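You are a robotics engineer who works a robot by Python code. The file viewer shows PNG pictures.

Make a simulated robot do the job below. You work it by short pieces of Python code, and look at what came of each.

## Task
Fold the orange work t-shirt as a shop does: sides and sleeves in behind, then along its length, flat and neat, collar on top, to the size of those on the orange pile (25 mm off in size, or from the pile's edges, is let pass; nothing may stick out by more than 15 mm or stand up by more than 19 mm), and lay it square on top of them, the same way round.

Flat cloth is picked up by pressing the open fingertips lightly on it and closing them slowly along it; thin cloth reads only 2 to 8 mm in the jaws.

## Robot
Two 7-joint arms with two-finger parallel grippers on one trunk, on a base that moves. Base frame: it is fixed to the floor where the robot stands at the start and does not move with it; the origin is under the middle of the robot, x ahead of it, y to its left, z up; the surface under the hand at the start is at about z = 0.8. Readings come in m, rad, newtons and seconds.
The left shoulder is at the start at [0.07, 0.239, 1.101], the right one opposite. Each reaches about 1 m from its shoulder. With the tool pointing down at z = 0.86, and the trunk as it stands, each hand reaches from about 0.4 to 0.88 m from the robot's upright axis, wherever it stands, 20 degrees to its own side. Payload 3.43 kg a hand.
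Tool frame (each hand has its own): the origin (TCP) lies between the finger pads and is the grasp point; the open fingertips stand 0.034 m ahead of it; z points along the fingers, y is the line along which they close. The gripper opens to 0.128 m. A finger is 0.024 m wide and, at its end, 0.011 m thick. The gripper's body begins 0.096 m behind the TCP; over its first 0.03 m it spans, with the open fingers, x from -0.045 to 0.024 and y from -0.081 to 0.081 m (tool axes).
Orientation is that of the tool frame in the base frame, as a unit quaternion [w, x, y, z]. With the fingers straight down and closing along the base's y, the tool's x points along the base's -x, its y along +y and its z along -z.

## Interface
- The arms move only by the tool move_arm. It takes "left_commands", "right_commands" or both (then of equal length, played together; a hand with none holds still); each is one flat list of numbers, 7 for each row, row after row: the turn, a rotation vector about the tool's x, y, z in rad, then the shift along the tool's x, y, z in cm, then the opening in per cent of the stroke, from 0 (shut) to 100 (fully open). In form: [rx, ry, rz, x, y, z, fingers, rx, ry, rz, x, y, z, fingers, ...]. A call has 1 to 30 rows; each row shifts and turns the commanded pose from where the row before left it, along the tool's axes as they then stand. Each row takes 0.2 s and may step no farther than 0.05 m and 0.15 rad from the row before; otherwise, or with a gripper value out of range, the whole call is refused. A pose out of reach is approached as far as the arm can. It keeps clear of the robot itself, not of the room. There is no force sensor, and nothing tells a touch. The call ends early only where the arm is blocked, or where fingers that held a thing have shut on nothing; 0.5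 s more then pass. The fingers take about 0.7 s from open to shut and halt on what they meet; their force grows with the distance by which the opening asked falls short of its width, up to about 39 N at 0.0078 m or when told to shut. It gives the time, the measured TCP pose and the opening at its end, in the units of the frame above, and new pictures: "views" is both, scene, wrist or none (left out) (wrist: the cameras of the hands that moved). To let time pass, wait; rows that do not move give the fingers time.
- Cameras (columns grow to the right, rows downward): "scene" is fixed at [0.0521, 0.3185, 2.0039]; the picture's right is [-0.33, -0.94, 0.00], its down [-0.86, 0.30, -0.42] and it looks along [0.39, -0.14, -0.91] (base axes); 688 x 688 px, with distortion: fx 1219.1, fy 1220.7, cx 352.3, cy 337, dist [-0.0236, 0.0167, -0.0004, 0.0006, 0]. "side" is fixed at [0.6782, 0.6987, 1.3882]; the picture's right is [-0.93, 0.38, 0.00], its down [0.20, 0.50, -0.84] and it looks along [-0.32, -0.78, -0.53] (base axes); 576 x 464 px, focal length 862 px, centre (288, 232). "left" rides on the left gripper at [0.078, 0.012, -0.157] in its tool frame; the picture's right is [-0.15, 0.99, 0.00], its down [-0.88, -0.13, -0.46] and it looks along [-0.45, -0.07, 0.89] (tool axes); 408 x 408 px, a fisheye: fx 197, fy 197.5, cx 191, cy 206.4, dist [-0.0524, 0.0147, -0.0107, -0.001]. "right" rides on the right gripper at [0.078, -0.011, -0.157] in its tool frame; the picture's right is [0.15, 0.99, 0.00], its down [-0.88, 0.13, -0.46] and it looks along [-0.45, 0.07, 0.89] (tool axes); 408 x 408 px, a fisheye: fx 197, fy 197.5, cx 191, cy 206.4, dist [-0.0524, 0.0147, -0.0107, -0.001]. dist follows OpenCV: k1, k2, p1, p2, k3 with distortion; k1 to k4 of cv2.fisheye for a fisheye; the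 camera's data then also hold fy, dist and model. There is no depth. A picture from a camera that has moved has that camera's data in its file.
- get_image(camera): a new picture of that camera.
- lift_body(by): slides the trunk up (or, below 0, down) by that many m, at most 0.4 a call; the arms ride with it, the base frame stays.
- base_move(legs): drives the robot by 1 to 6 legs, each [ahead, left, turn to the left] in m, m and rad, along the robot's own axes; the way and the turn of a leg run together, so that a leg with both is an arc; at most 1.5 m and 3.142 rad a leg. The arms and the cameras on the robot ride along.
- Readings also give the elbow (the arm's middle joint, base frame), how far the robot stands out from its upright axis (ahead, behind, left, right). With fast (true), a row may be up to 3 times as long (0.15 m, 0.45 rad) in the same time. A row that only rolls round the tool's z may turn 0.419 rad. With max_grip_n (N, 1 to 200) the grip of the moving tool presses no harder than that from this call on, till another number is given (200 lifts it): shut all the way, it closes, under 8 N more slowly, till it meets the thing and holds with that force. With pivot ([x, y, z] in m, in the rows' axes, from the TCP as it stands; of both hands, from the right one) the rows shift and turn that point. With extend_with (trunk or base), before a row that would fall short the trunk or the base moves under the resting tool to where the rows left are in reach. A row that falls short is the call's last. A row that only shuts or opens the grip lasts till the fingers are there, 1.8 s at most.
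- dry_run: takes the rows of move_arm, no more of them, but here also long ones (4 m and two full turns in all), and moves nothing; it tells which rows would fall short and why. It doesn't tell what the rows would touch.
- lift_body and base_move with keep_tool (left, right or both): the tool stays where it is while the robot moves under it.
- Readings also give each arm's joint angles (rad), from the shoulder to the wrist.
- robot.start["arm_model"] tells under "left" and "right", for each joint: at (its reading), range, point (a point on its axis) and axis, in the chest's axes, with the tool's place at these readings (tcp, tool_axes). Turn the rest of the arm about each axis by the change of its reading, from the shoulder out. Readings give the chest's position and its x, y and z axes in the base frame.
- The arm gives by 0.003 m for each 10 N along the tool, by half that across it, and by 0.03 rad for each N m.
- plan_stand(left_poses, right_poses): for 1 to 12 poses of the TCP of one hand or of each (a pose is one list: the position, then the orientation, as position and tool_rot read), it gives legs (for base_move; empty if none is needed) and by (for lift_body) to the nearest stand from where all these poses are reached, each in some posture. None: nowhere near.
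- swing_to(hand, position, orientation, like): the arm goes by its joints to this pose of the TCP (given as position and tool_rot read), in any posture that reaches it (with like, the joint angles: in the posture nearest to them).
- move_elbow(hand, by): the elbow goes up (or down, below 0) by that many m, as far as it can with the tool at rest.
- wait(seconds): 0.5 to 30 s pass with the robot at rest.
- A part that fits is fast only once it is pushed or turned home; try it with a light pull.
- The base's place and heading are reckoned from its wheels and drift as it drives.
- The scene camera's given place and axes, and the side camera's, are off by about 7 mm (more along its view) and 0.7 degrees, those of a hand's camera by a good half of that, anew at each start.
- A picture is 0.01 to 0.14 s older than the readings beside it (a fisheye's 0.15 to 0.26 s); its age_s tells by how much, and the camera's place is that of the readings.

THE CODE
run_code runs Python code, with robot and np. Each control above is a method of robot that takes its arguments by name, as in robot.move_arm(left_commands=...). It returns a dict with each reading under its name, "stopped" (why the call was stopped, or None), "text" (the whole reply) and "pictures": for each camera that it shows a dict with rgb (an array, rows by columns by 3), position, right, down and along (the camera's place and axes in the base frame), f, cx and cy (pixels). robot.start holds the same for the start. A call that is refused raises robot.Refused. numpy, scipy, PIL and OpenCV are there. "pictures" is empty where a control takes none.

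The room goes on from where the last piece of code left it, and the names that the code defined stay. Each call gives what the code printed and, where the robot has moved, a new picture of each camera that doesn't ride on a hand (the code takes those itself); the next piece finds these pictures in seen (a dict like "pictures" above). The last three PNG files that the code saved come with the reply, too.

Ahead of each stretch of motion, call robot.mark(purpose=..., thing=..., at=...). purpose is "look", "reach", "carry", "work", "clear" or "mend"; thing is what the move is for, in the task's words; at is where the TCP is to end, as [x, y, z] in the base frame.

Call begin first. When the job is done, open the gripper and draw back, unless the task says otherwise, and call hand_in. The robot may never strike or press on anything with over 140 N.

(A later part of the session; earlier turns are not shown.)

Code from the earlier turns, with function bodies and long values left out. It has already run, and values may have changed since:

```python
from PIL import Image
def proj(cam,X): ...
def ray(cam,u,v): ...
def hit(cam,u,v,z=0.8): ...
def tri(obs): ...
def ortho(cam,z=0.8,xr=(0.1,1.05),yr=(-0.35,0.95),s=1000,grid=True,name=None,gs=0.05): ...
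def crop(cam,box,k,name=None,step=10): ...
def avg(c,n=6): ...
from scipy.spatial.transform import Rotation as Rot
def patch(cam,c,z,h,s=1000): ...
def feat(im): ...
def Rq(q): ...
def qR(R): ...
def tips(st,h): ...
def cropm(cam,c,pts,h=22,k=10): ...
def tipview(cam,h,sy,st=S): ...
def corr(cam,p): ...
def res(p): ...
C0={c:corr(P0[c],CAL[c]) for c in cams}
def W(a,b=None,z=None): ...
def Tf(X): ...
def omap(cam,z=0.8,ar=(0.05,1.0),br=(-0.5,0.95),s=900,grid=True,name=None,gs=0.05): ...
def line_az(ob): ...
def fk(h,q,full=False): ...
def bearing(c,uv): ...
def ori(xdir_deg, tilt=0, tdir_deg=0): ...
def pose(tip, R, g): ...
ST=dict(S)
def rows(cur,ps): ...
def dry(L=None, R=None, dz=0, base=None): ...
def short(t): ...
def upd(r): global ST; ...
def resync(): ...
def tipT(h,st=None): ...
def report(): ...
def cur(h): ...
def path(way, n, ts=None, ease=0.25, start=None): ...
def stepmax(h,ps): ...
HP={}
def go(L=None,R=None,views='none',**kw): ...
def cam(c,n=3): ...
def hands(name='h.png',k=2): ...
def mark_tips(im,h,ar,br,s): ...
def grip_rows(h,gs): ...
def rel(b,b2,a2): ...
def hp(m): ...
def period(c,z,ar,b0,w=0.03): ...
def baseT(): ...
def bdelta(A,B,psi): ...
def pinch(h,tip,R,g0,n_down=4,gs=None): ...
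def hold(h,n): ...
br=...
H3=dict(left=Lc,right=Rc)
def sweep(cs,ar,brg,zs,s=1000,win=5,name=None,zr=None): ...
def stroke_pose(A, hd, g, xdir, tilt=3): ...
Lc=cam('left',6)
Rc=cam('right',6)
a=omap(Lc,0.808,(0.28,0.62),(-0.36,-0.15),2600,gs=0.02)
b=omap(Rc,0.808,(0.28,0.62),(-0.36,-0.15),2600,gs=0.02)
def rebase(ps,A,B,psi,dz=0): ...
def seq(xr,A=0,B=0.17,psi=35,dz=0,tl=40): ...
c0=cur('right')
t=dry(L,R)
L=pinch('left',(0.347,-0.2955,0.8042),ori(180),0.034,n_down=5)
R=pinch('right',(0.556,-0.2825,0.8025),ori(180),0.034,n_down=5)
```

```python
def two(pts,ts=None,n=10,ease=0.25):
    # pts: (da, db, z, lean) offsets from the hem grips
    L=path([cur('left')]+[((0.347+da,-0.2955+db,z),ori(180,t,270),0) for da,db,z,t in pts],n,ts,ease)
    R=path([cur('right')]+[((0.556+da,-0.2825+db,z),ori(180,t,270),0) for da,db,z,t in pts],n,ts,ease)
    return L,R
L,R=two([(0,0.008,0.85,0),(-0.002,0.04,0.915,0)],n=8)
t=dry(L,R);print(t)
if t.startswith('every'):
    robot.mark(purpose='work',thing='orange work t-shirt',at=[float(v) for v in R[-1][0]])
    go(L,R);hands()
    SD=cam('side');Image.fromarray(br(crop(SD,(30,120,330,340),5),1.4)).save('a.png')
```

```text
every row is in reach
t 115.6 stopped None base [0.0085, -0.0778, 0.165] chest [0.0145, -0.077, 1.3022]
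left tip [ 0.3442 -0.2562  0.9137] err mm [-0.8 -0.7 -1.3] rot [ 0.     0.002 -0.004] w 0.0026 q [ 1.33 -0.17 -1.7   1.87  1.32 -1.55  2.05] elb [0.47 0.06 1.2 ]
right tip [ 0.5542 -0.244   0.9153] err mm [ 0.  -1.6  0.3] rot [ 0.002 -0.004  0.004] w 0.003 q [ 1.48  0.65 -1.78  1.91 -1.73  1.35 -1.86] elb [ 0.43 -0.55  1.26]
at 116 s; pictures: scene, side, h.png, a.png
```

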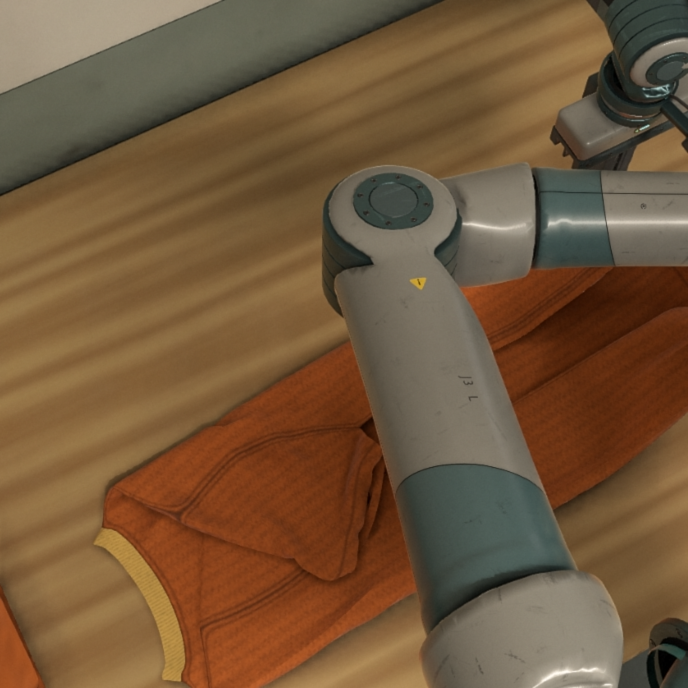

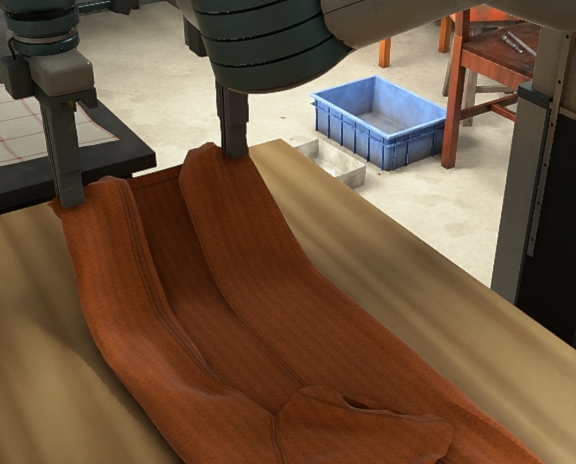

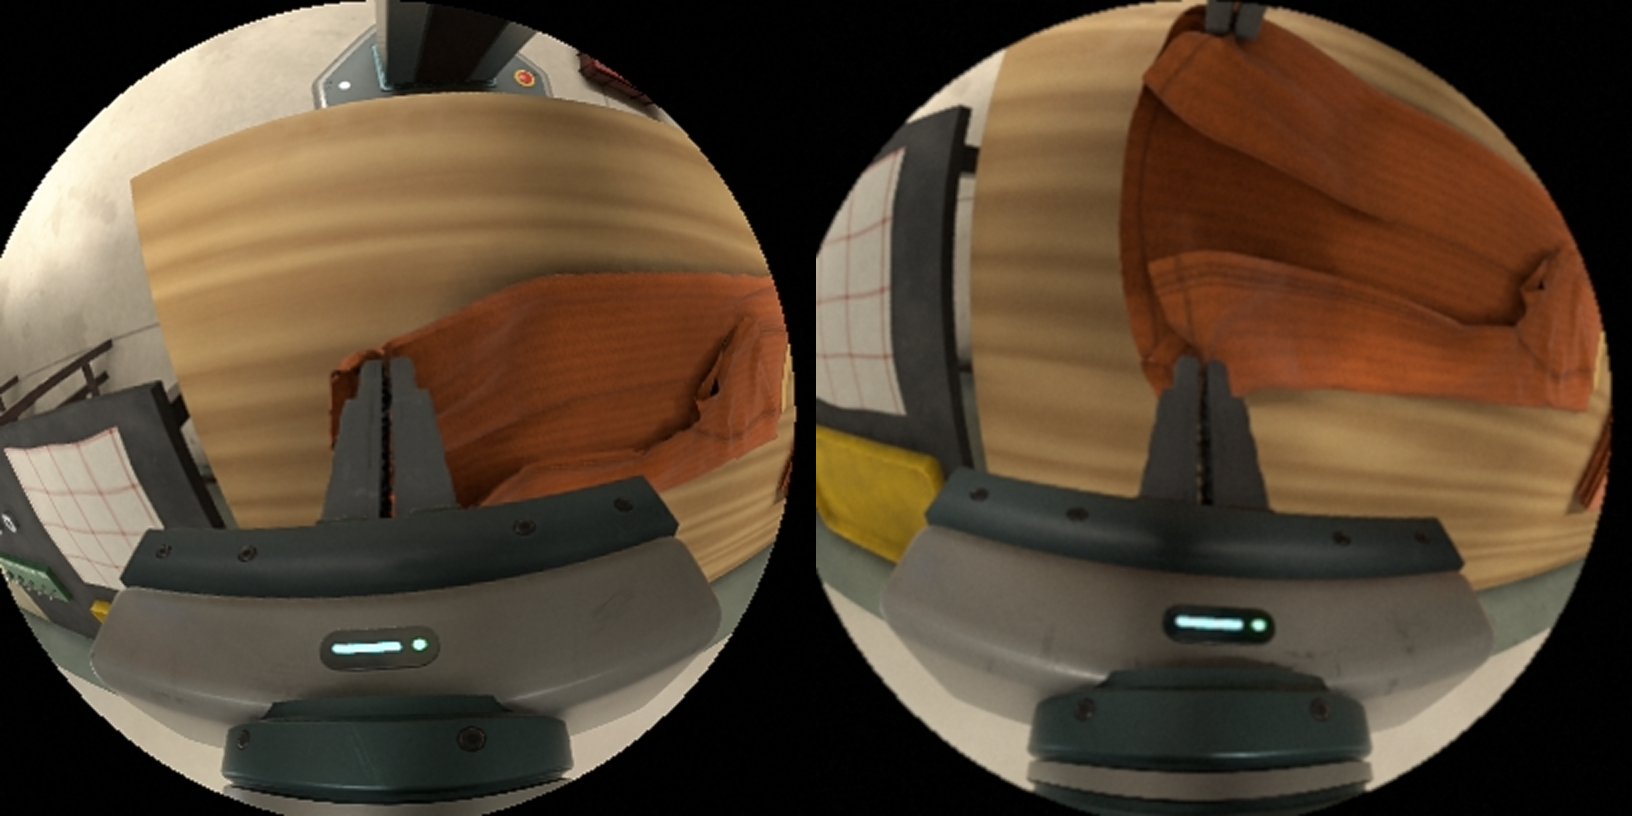

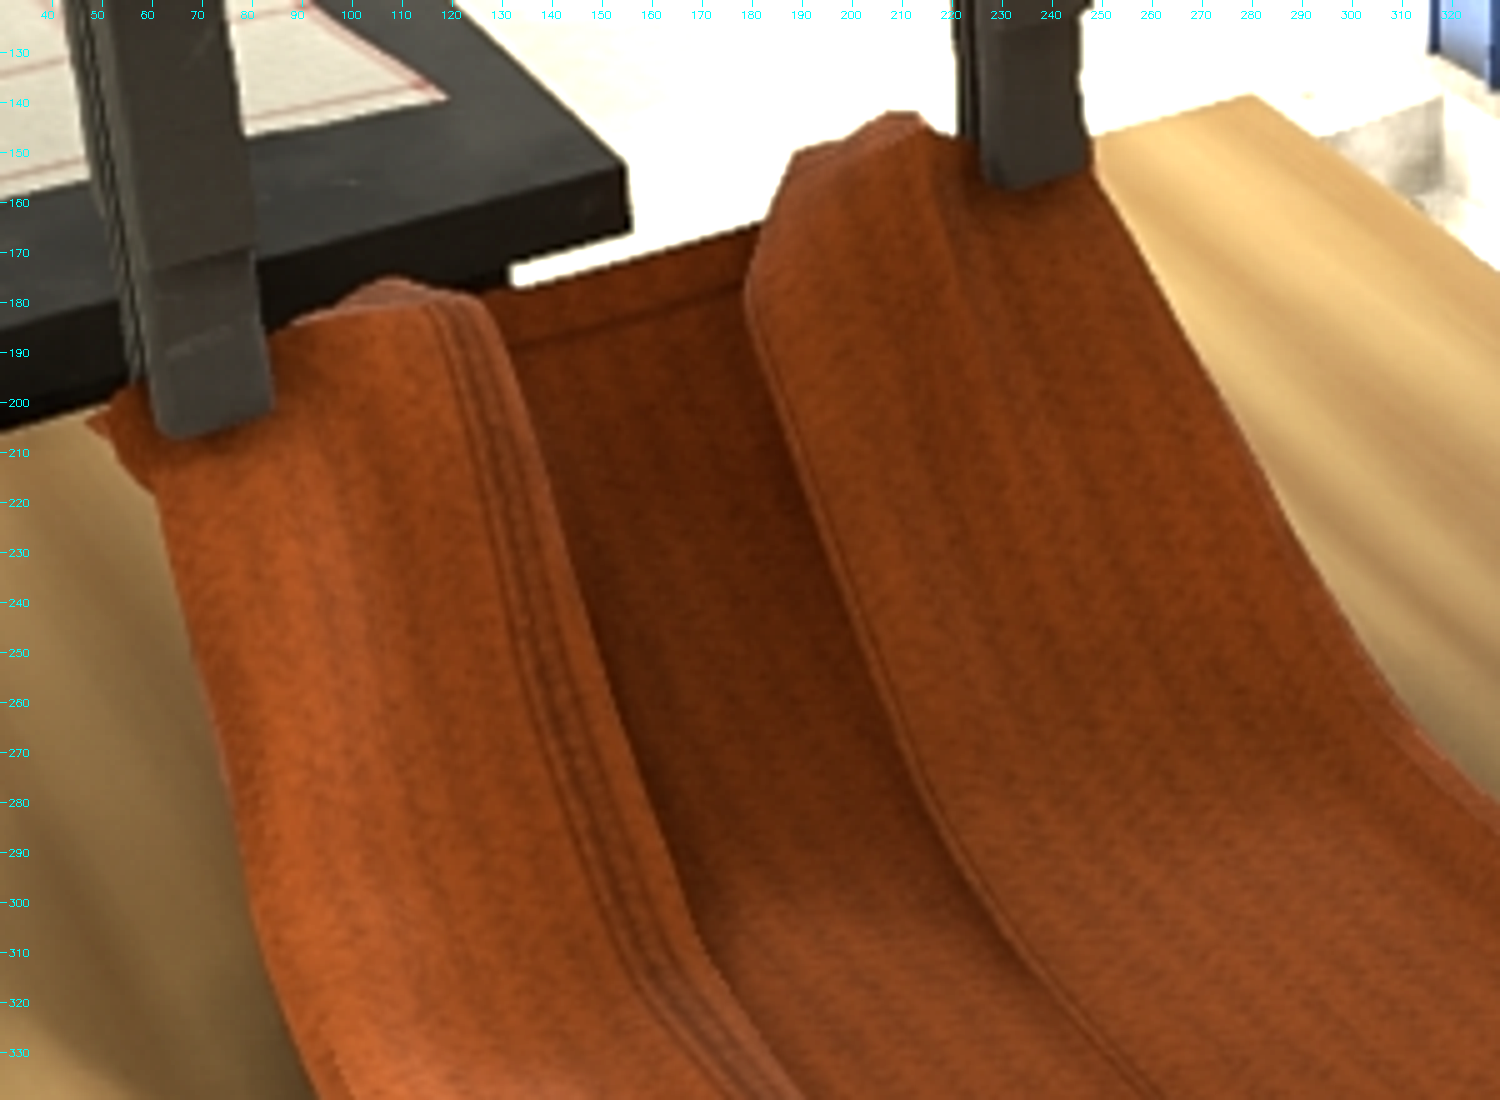

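```python
SC=cam('scene');omap(SC,0.81,(0.25,0.62),(0.0,0.42),3000,name='a.png',gs=0.02)
def floor(c,z,ar=(-0.6,0.2),brg=(-0.5,1.0)): return omap(c,z,ar,brg,600,gs=0.1)
Lc=cam('left',6)
Image.fromarray(np.vstack([np.hstack([floor(H3['left'],0.12),floor(H3['right'],0.12)]),np.hstack([floor(C0['left'],0.12),floor(Lc,0.2)])])).save('b.png')
```

```text
at 116 s; pictures: a.png, b.png
```

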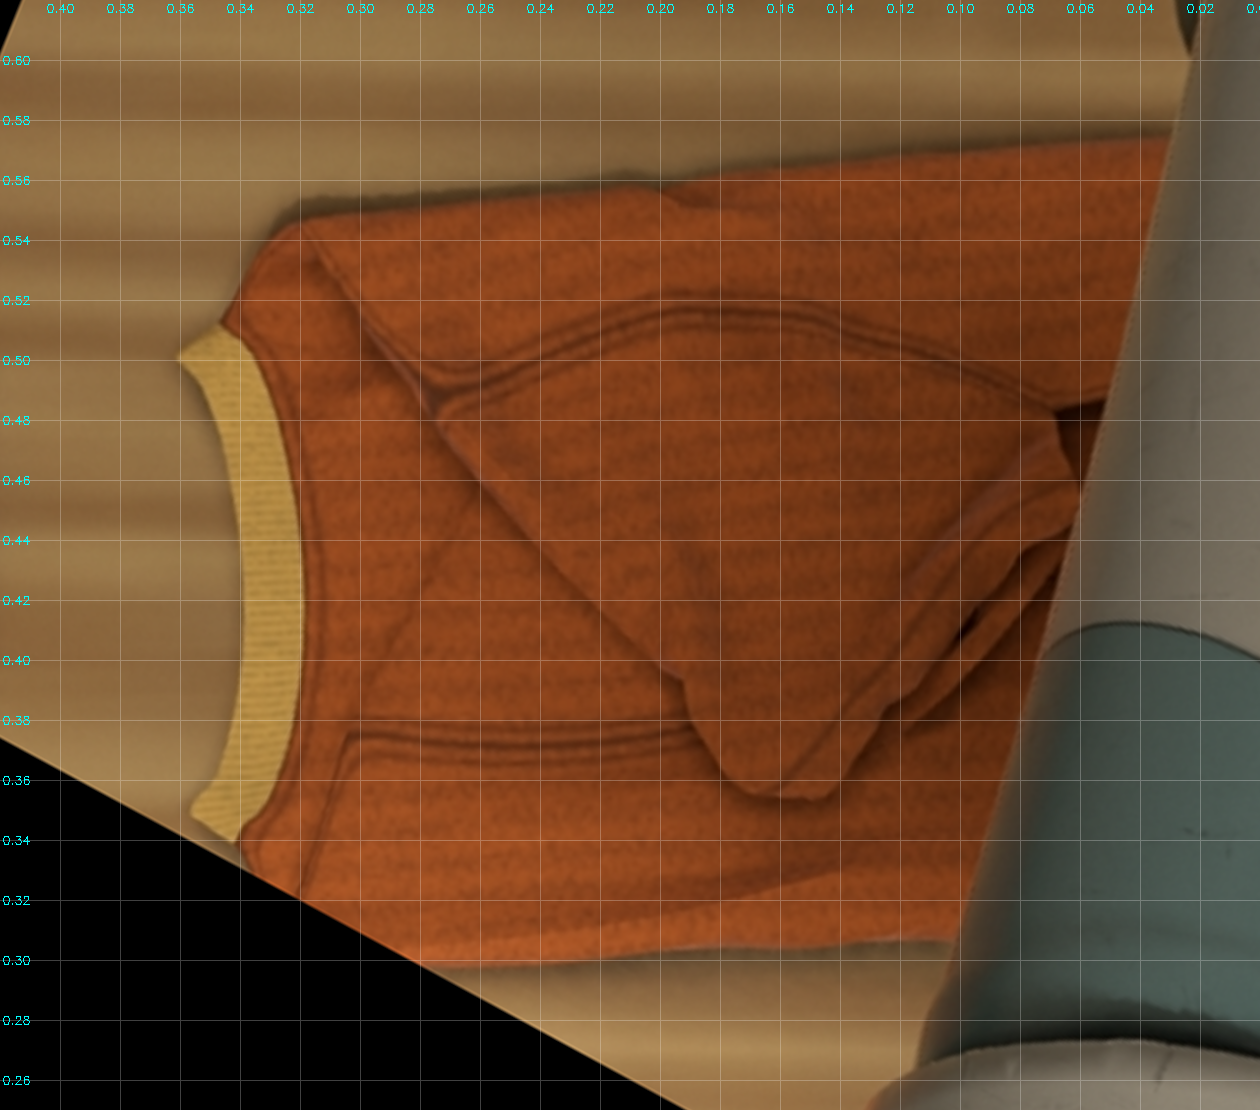

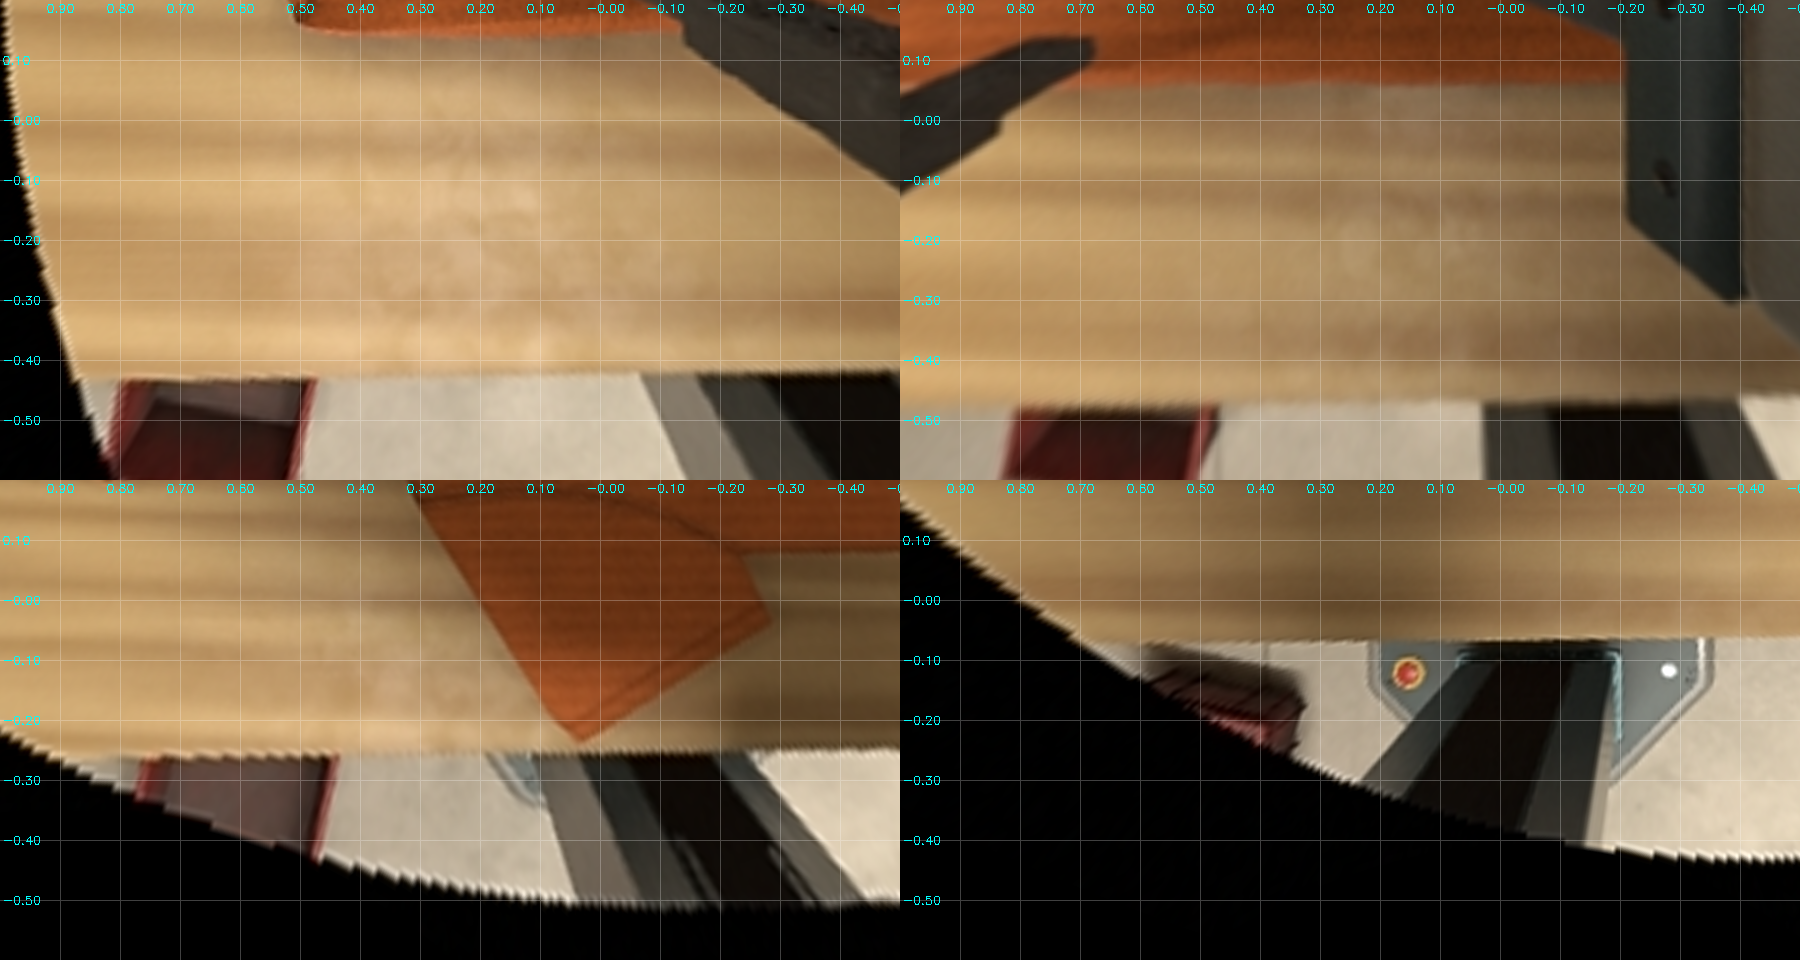

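```python
def two(pts,ts=None,n=10,ease=0.25,sp=0.004):
    L=path([cur('left')]+[((0.347+da-sp,-0.2935+db,z),ori(180,t,270),0) for da,db,z,t in pts],n,ts,ease)
    R=path([cur('right')]+[((0.556+da+sp,-0.2845+db,z),ori(180,t,270),0) for da,db,z,t in pts],n,ts,ease)
    return L,R
L,R=two([(-0.006,0.10,0.985,0),(-0.011,0.18,1.035,0)],n=9)
t=dry(L,R);print(t)
if t.startswith('every'):
    robot.mark(purpose='work',thing='orange work t-shirt',at=[float(v) for v in pose((0.531,0.295,0.83),ori(180),0)[0]])
    go(L,R)
    r=upd(robot.base_move(legs=[[-0.007,0.25,0.0]]));resync();print(baseT());report()
    hands()
```

```text
every row is in reach
t 118.1 stopped None base [0.0085, -0.0778, 0.165] chest [0.0145, -0.0757, 1.2974]
left tip [ 0.3311 -0.1147  1.034 ] err mm [-0.8 -1.2 -1. ] rot [ 0.     0.002 -0.004] w 0.0026 q [ 1.5   0.11 -1.49  2.3   1.57 -1.67  2.19] elb [0.49 0.18 1.27]
right tip [ 0.5492 -0.1049  1.0352] err mm [ 0.  -0.4  0.2] rot [-0.    -0.004  0.004] w 0.003 q [ 1.66  0.36 -1.66  1.84 -1.51  1.5  -1.67] elb [ 0.48 -0.44  1.33]
(array([-0.01167871,  0.16529446]), np.float64(0.29757829673707725))
t 120.4 stopped None base [-0.0388, 0.1611, 0.171] chest [-0.0328, 0.1604, 1.2974]
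left tip [0.3238 0.1277 1.034 ] err mm [0. 0. 0.] rot [0. 0. 0.] w 0.0026 q [ 1.5   0.11 -1.49  2.31  1.57 -1.68  2.19] elb [0.49 0.42 1.27]
right tip [0.5416 0.1375 1.0353] err mm [0. 0. 0.] rot [0. 0. 0.] w 0.003 q [ 1.66  0.36 -1.66  1.84 -1.51  1.5  -1.67] elb [ 0.47 -0.19  1.33]
at 121 s; pictures: scene, side, h.png
```

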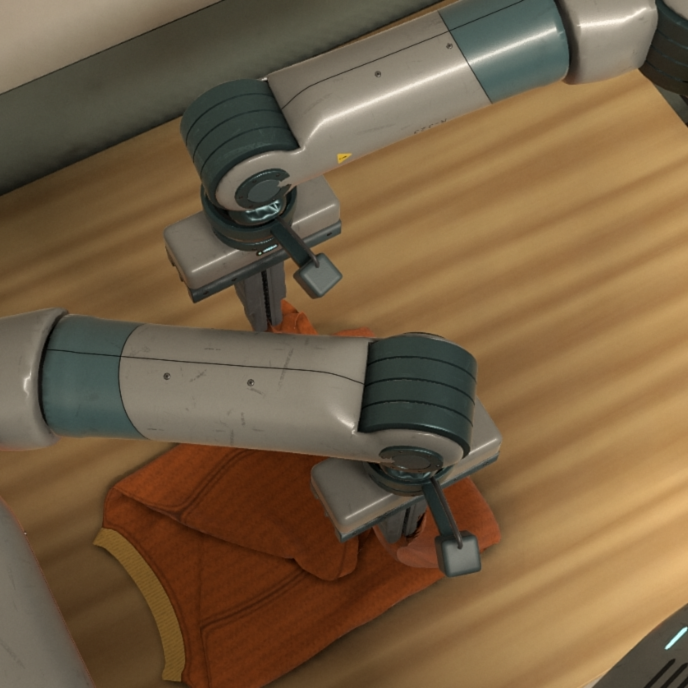

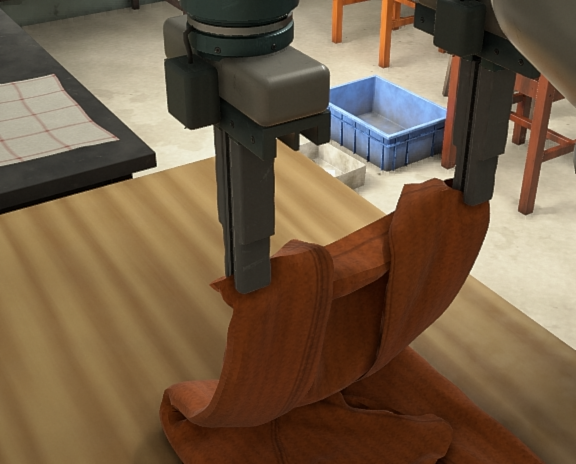

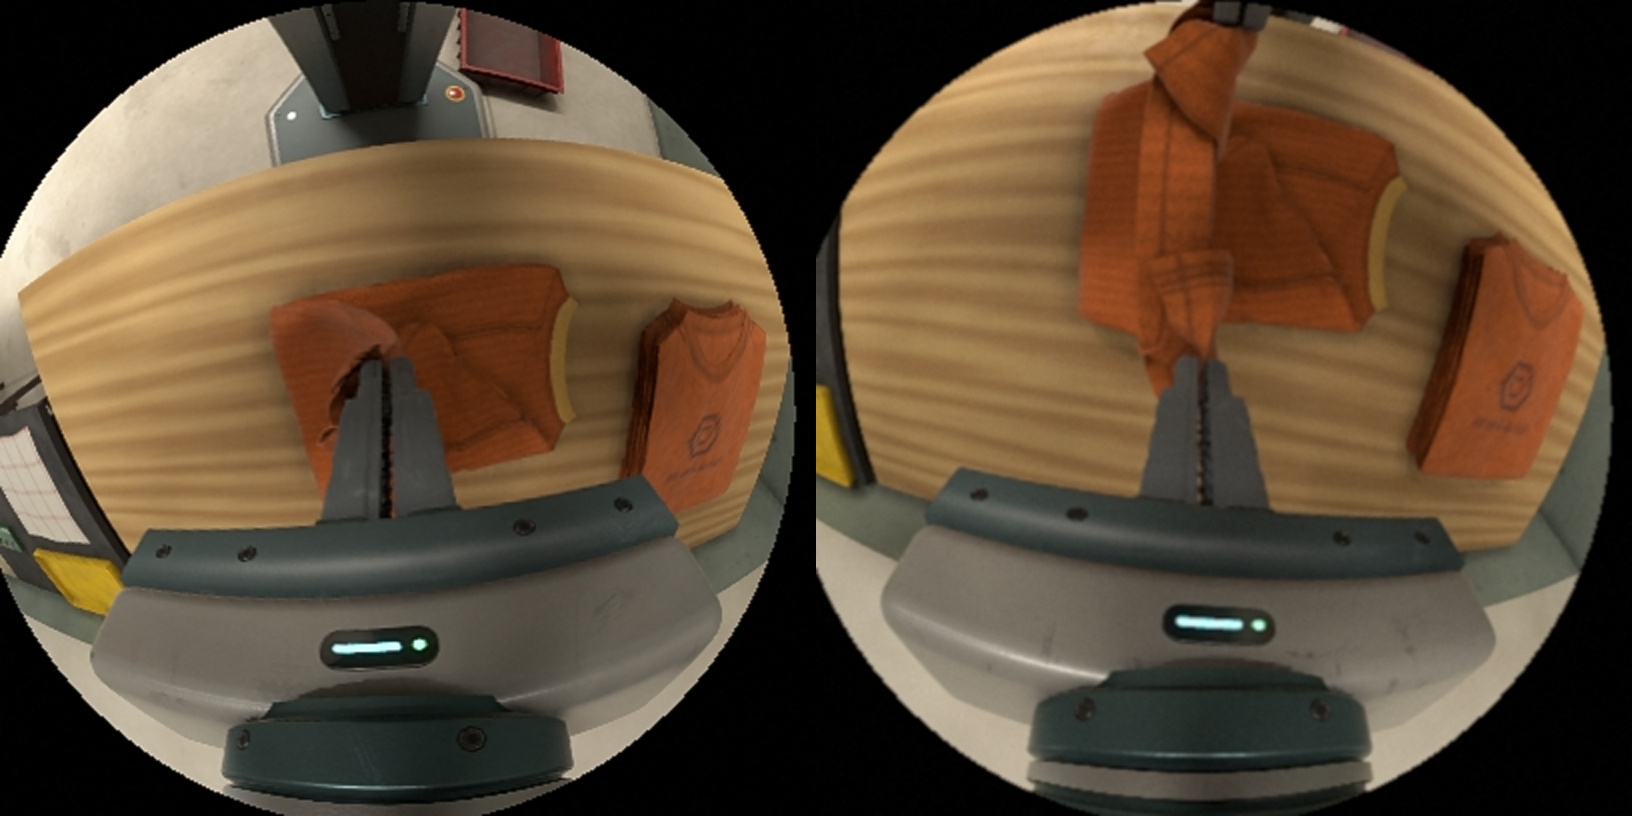

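```python
SC=cam('scene');SD=cam('side');Lc=cam('left',6);Rc=cam('right',6);H4=dict(left=Lc,right=Rc)
ar=(0.26,0.62);brg=(0.18,0.40)
Image.fromarray(br(np.hstack([omap(c,0.805,ar,brg,2600,gs=0.02) for c in(SC,Lc,Rc)]),1.3)).save('a.png')
Image.fromarray(br(np.hstack([crop(SD,(150,160,500,464),3),np.pad(crop(Rc,(130,0,240,210),4),((0,72),(0,0),(0,0)))]),1.4)).save('b.png')
Image.fromarray(np.hstack([omap(Lc,0.2,(-0.5,0.1),(-0.2,0.9),800,gs=0.1),omap(Lc,0.13,(-0.5,0.1),(-0.2,0.9),800,gs=0.1)])).save('c.png')
```

```text
at 121 s; pictures: a.png, b.png, c.png
```

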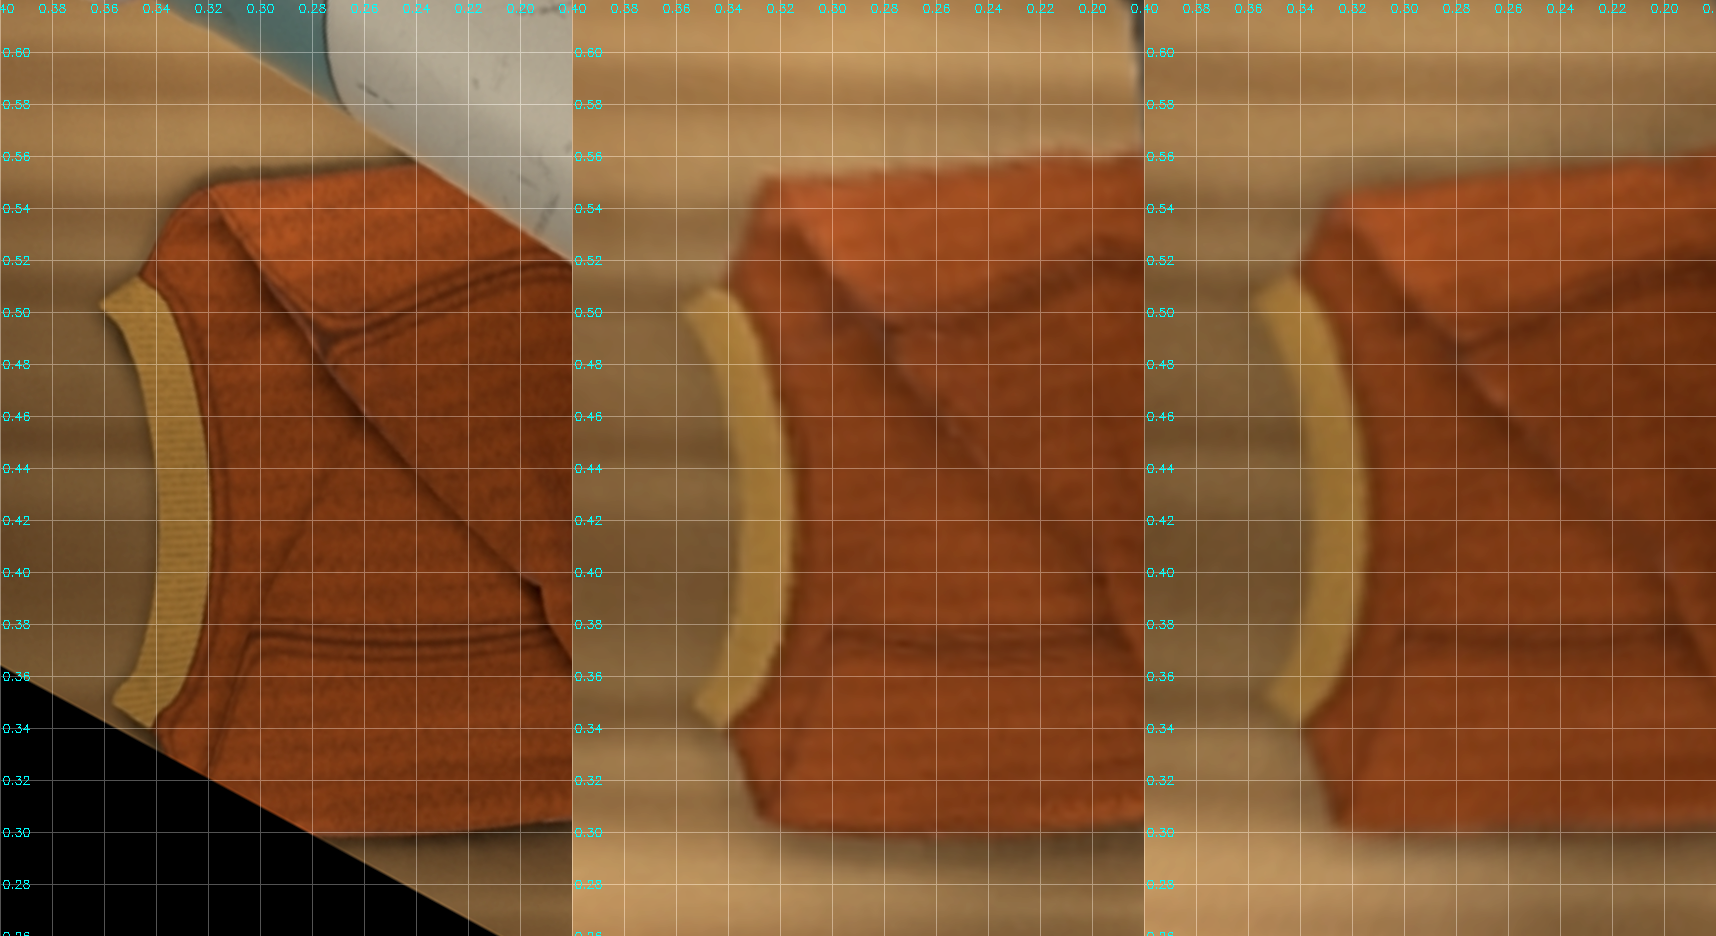

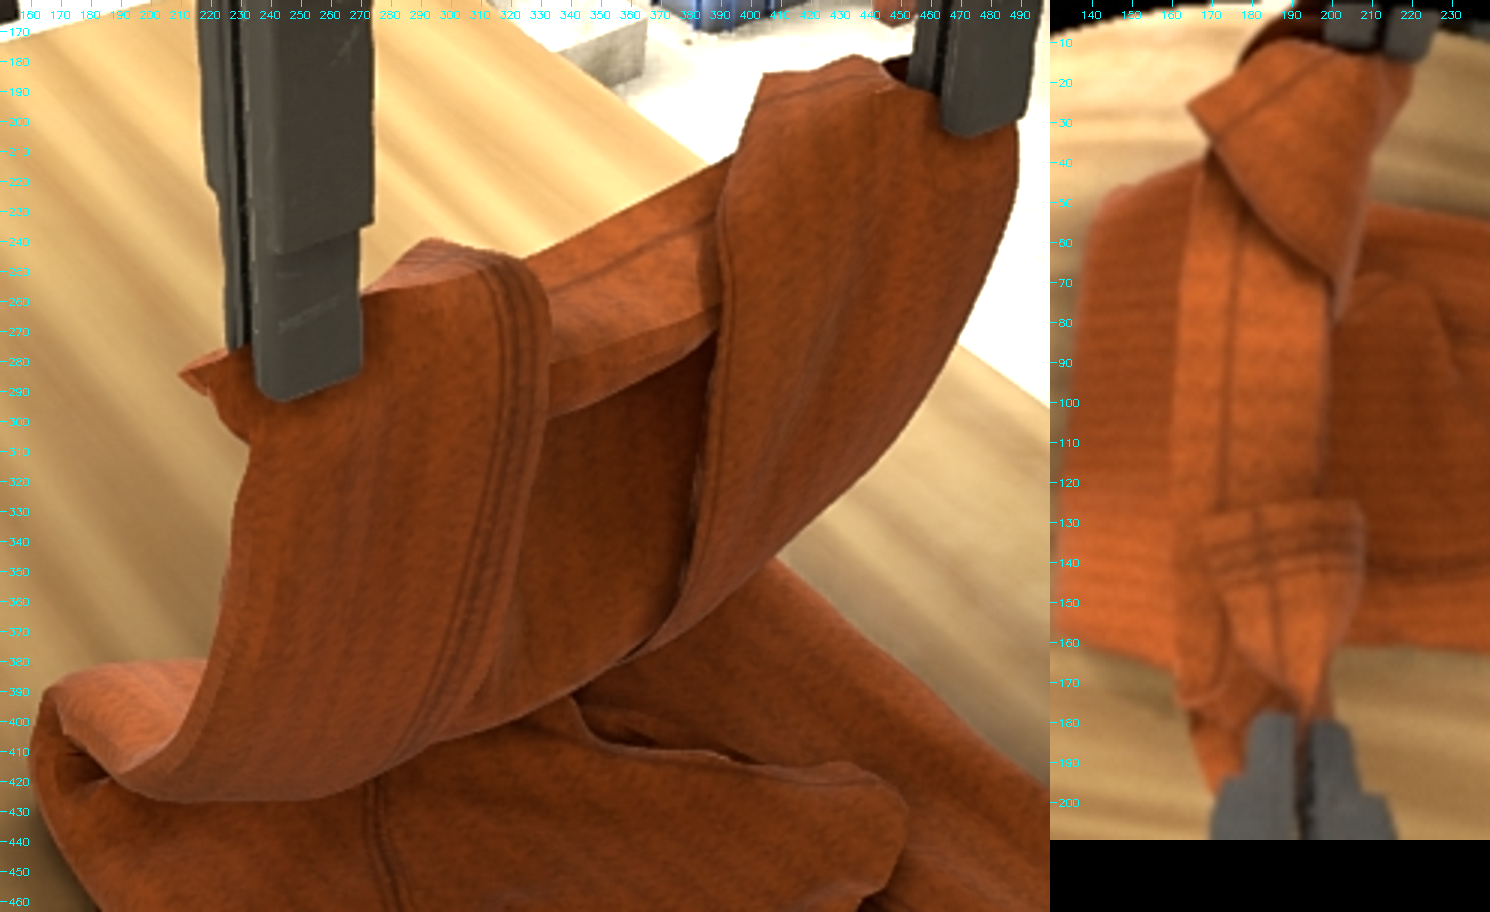

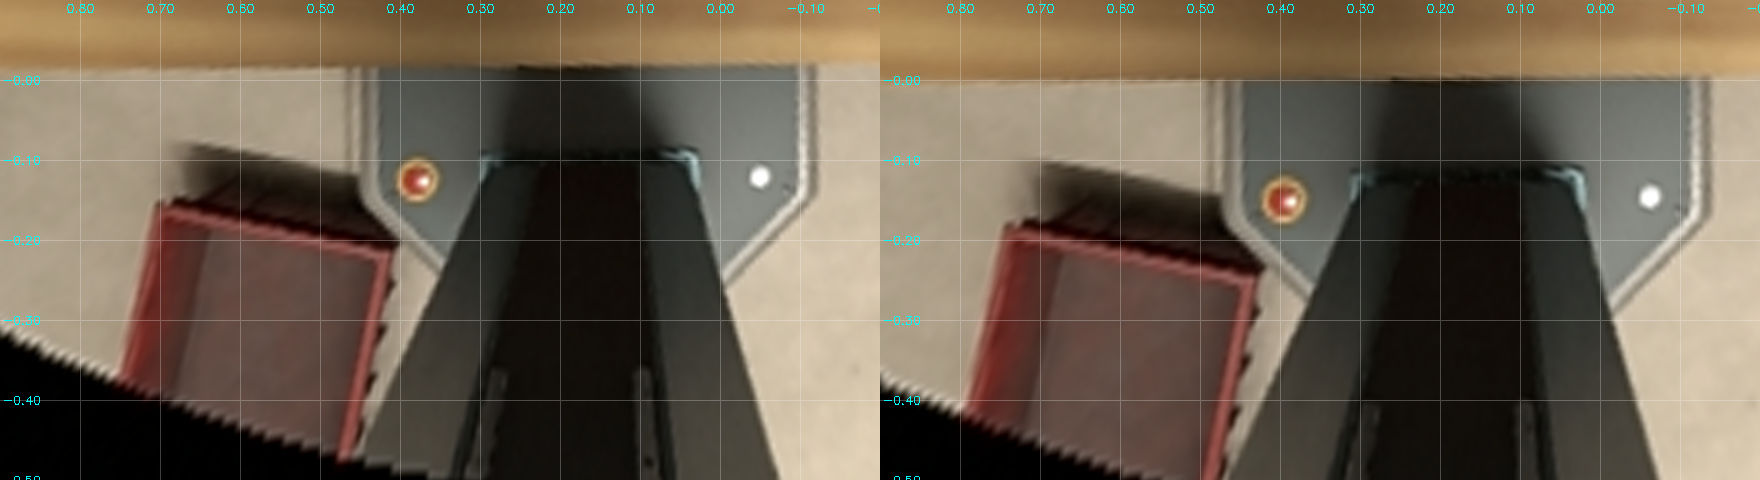

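```python
def mk(pts,n,tiltL=0):
    L=path([cur('left')]+[((0.425+da-0.109,b-0.003,z),Rot.from_euler('y',tl,degrees=True).as_matrix()@ori(180,t,270),0) for da,b,z,t,tl in pts],n,ease=0.2)
    R=path([cur('right')]+[((0.425+da+0.109,b+0.003,z),ori(180,t,270),0) for da,b,z,t,tl in pts],n,ease=0.2)
    return L,R
for k in(0,4,8):
    L,R=mk([(0.005,0.205,0.965,2,k),(0.002,0.262,0.89,10,k),(0,0.286,0.832,22,k)],17)
    t=dry(L,R);print(k,short(t))
    if t.startswith('every'): break
if t.startswith('every'):
    robot.mark(purpose='work',thing='orange work t-shirt',at=[float(v) for v in R[-1][0]])
    go(L,R);hands()
    SC=cam('scene');omap(SC,0.815,(0.25,0.62),(-0.05,0.42),2800,name='a.png',gs=0.02)
```

```text
0 every row is in reach
t 125.5 stopped None base [-0.0388, 0.161, 0.17] chest [-0.0337, 0.1619, 1.2975]
left tip [0.3157 0.2816 0.832 ] err mm [-0.2 -1.5  0.1] rot [ 0.005  0.001 -0.003] w 0.0026 q [ 1.03  0.88 -1.76  2.45  0.85 -1.1   1.64] elb [0.31 0.71 1.14]
right tip [0.5338 0.2874 0.8319] err mm [-0.4 -1.7 -0.1] rot [ 0.002 -0.003  0.006] w 0.003 q [ 1.37 -0.3  -1.94  1.08 -1.67  1.58 -1.71] elb [0.45 0.08 1.2 ]
at 126 s; pictures: scene, side, h.png, a.png
```

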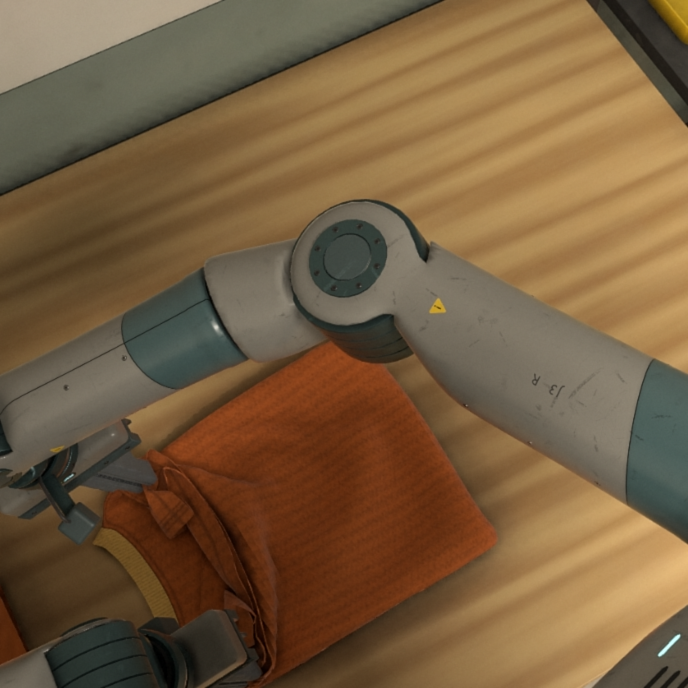

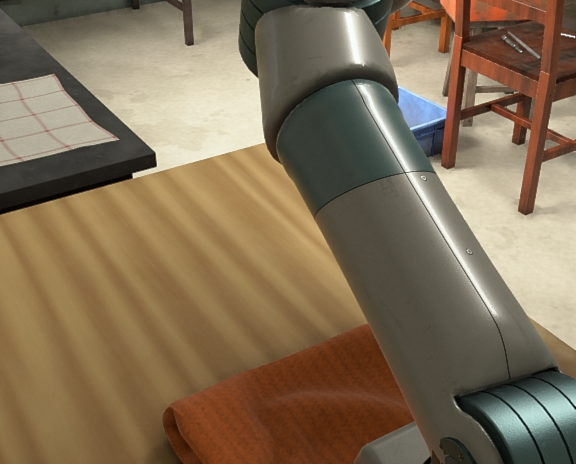

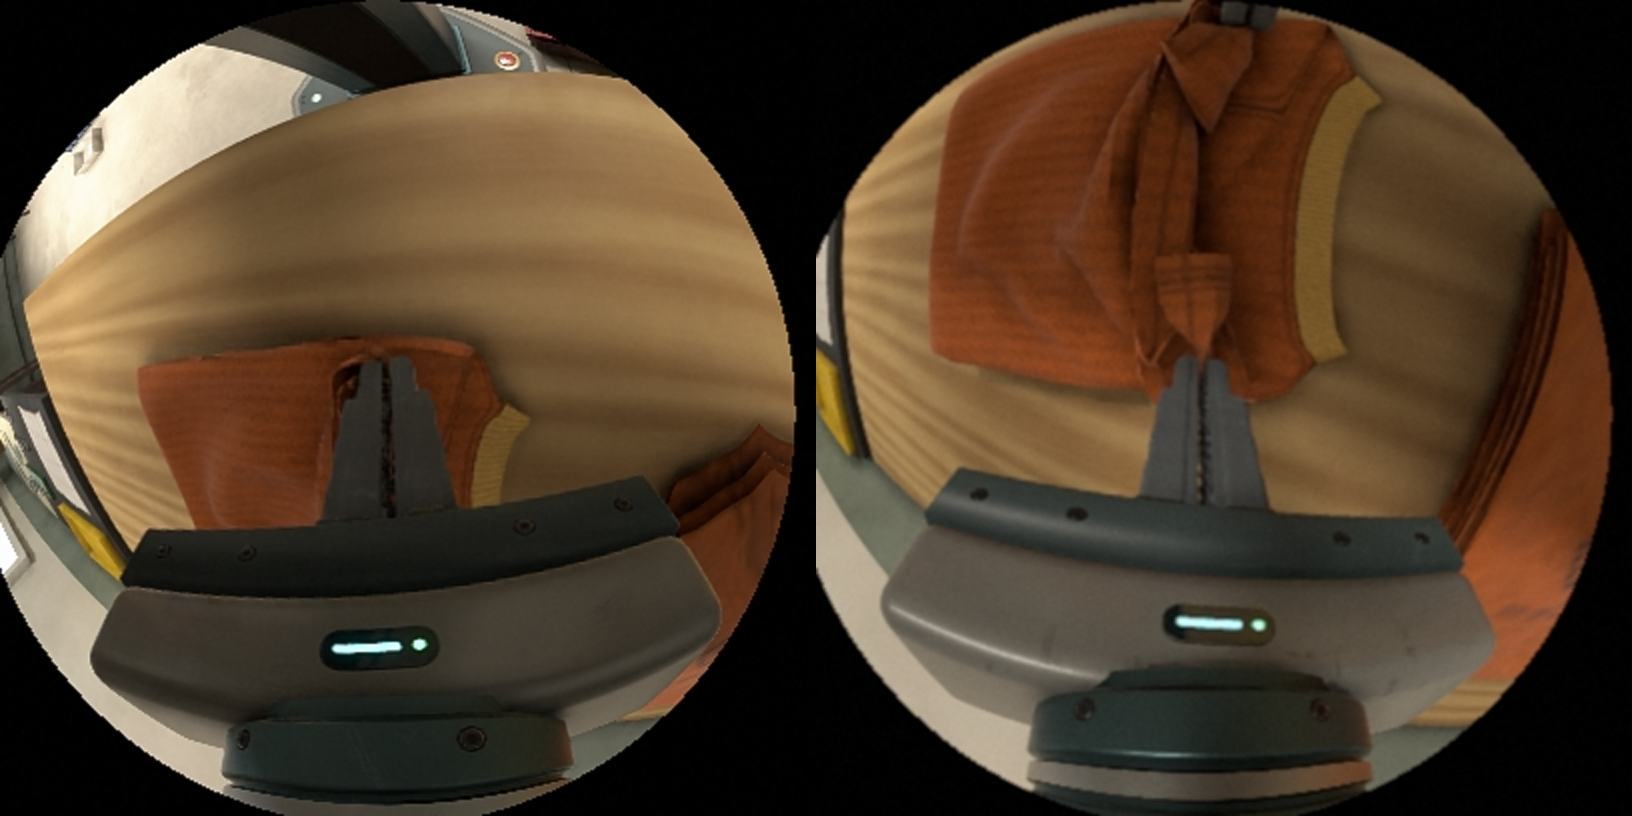

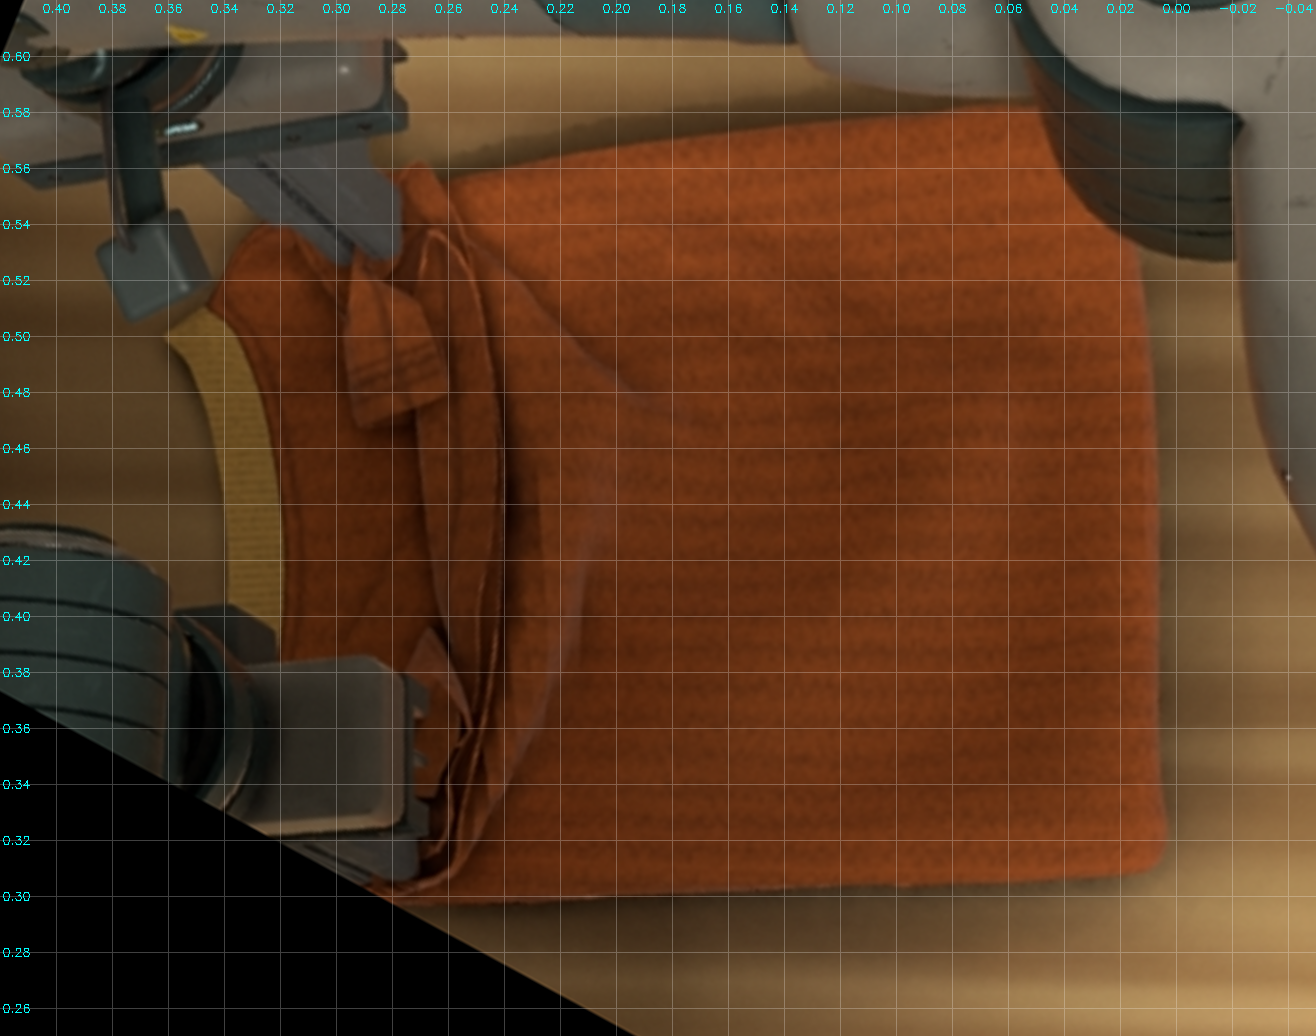

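```python
def relpath(h,a,b,a2):
    return path([cur(h),((a,b+0.001,0.824),ori(180,22,270),0.0),((a,b+0.008,0.827),ori(180,18,270),0.02),((a+0.3*(a2-a),b+0.01,0.85),ori(180,7,270),0.026),((a+0.7*(a2-a),b-0.015,0.874),ori(180,0),0.02),((a2,0.225,0.872),ori(180,1,90),0.008),((a2,0.2,0.858),ori(180,1.5,90),0.004)],16,ts=[0,1.3,3.6,6.5,9.2,13,15.5],ease=0.08)
L=relpath('left',0.316,0.283,0.338);R=relpath('right',0.534,0.289,0.518)
print(stepmax('left',L),stepmax('right',R));t=dry(L,R);print(t)
if t.startswith('every'):
    robot.mark(purpose='mend',thing='hem of the orange work t-shirt',at=[float(v) for v in R[-1][0]])
    go(L,R);hands()
    SC=cam('scene');omap(SC,0.82,(0.25,0.62),(-0.05,0.42),2800,name='a.png',gs=0.02)
    Image.fromarray(br(crop(HP['right'],(130,0,330,220),6),1.5)).save('b.png')
```

```text
(np.float64(0.069), np.float64(1.72)) (np.float64(0.069), np.float64(1.7))
every row is in reach
t 129.5 stopped None base [-0.0388, 0.161, 0.17] chest [-0.0328, 0.1599, 1.2975]
left tip [0.338  0.1976 0.8581] err mm [ 0.  -2.4  0.1] rot [-0. -0.  0.] w 0.0037 q [ 1.18  0.33 -1.73  2.28  1.11 -1.63  1.98] elb [0.44 0.51 1.13]
right tip [0.5175 0.1977 0.8584] err mm [-0.5 -2.3  0.4] rot [ 0.002 -0.     0.002] w 0.0048 q [ 1.41  0.21 -1.82  1.73 -1.78  1.29 -1.58] elb [ 0.48 -0.13  1.22]
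at 130 s; pictures: scene, side, h.png, a.png, b.png
```

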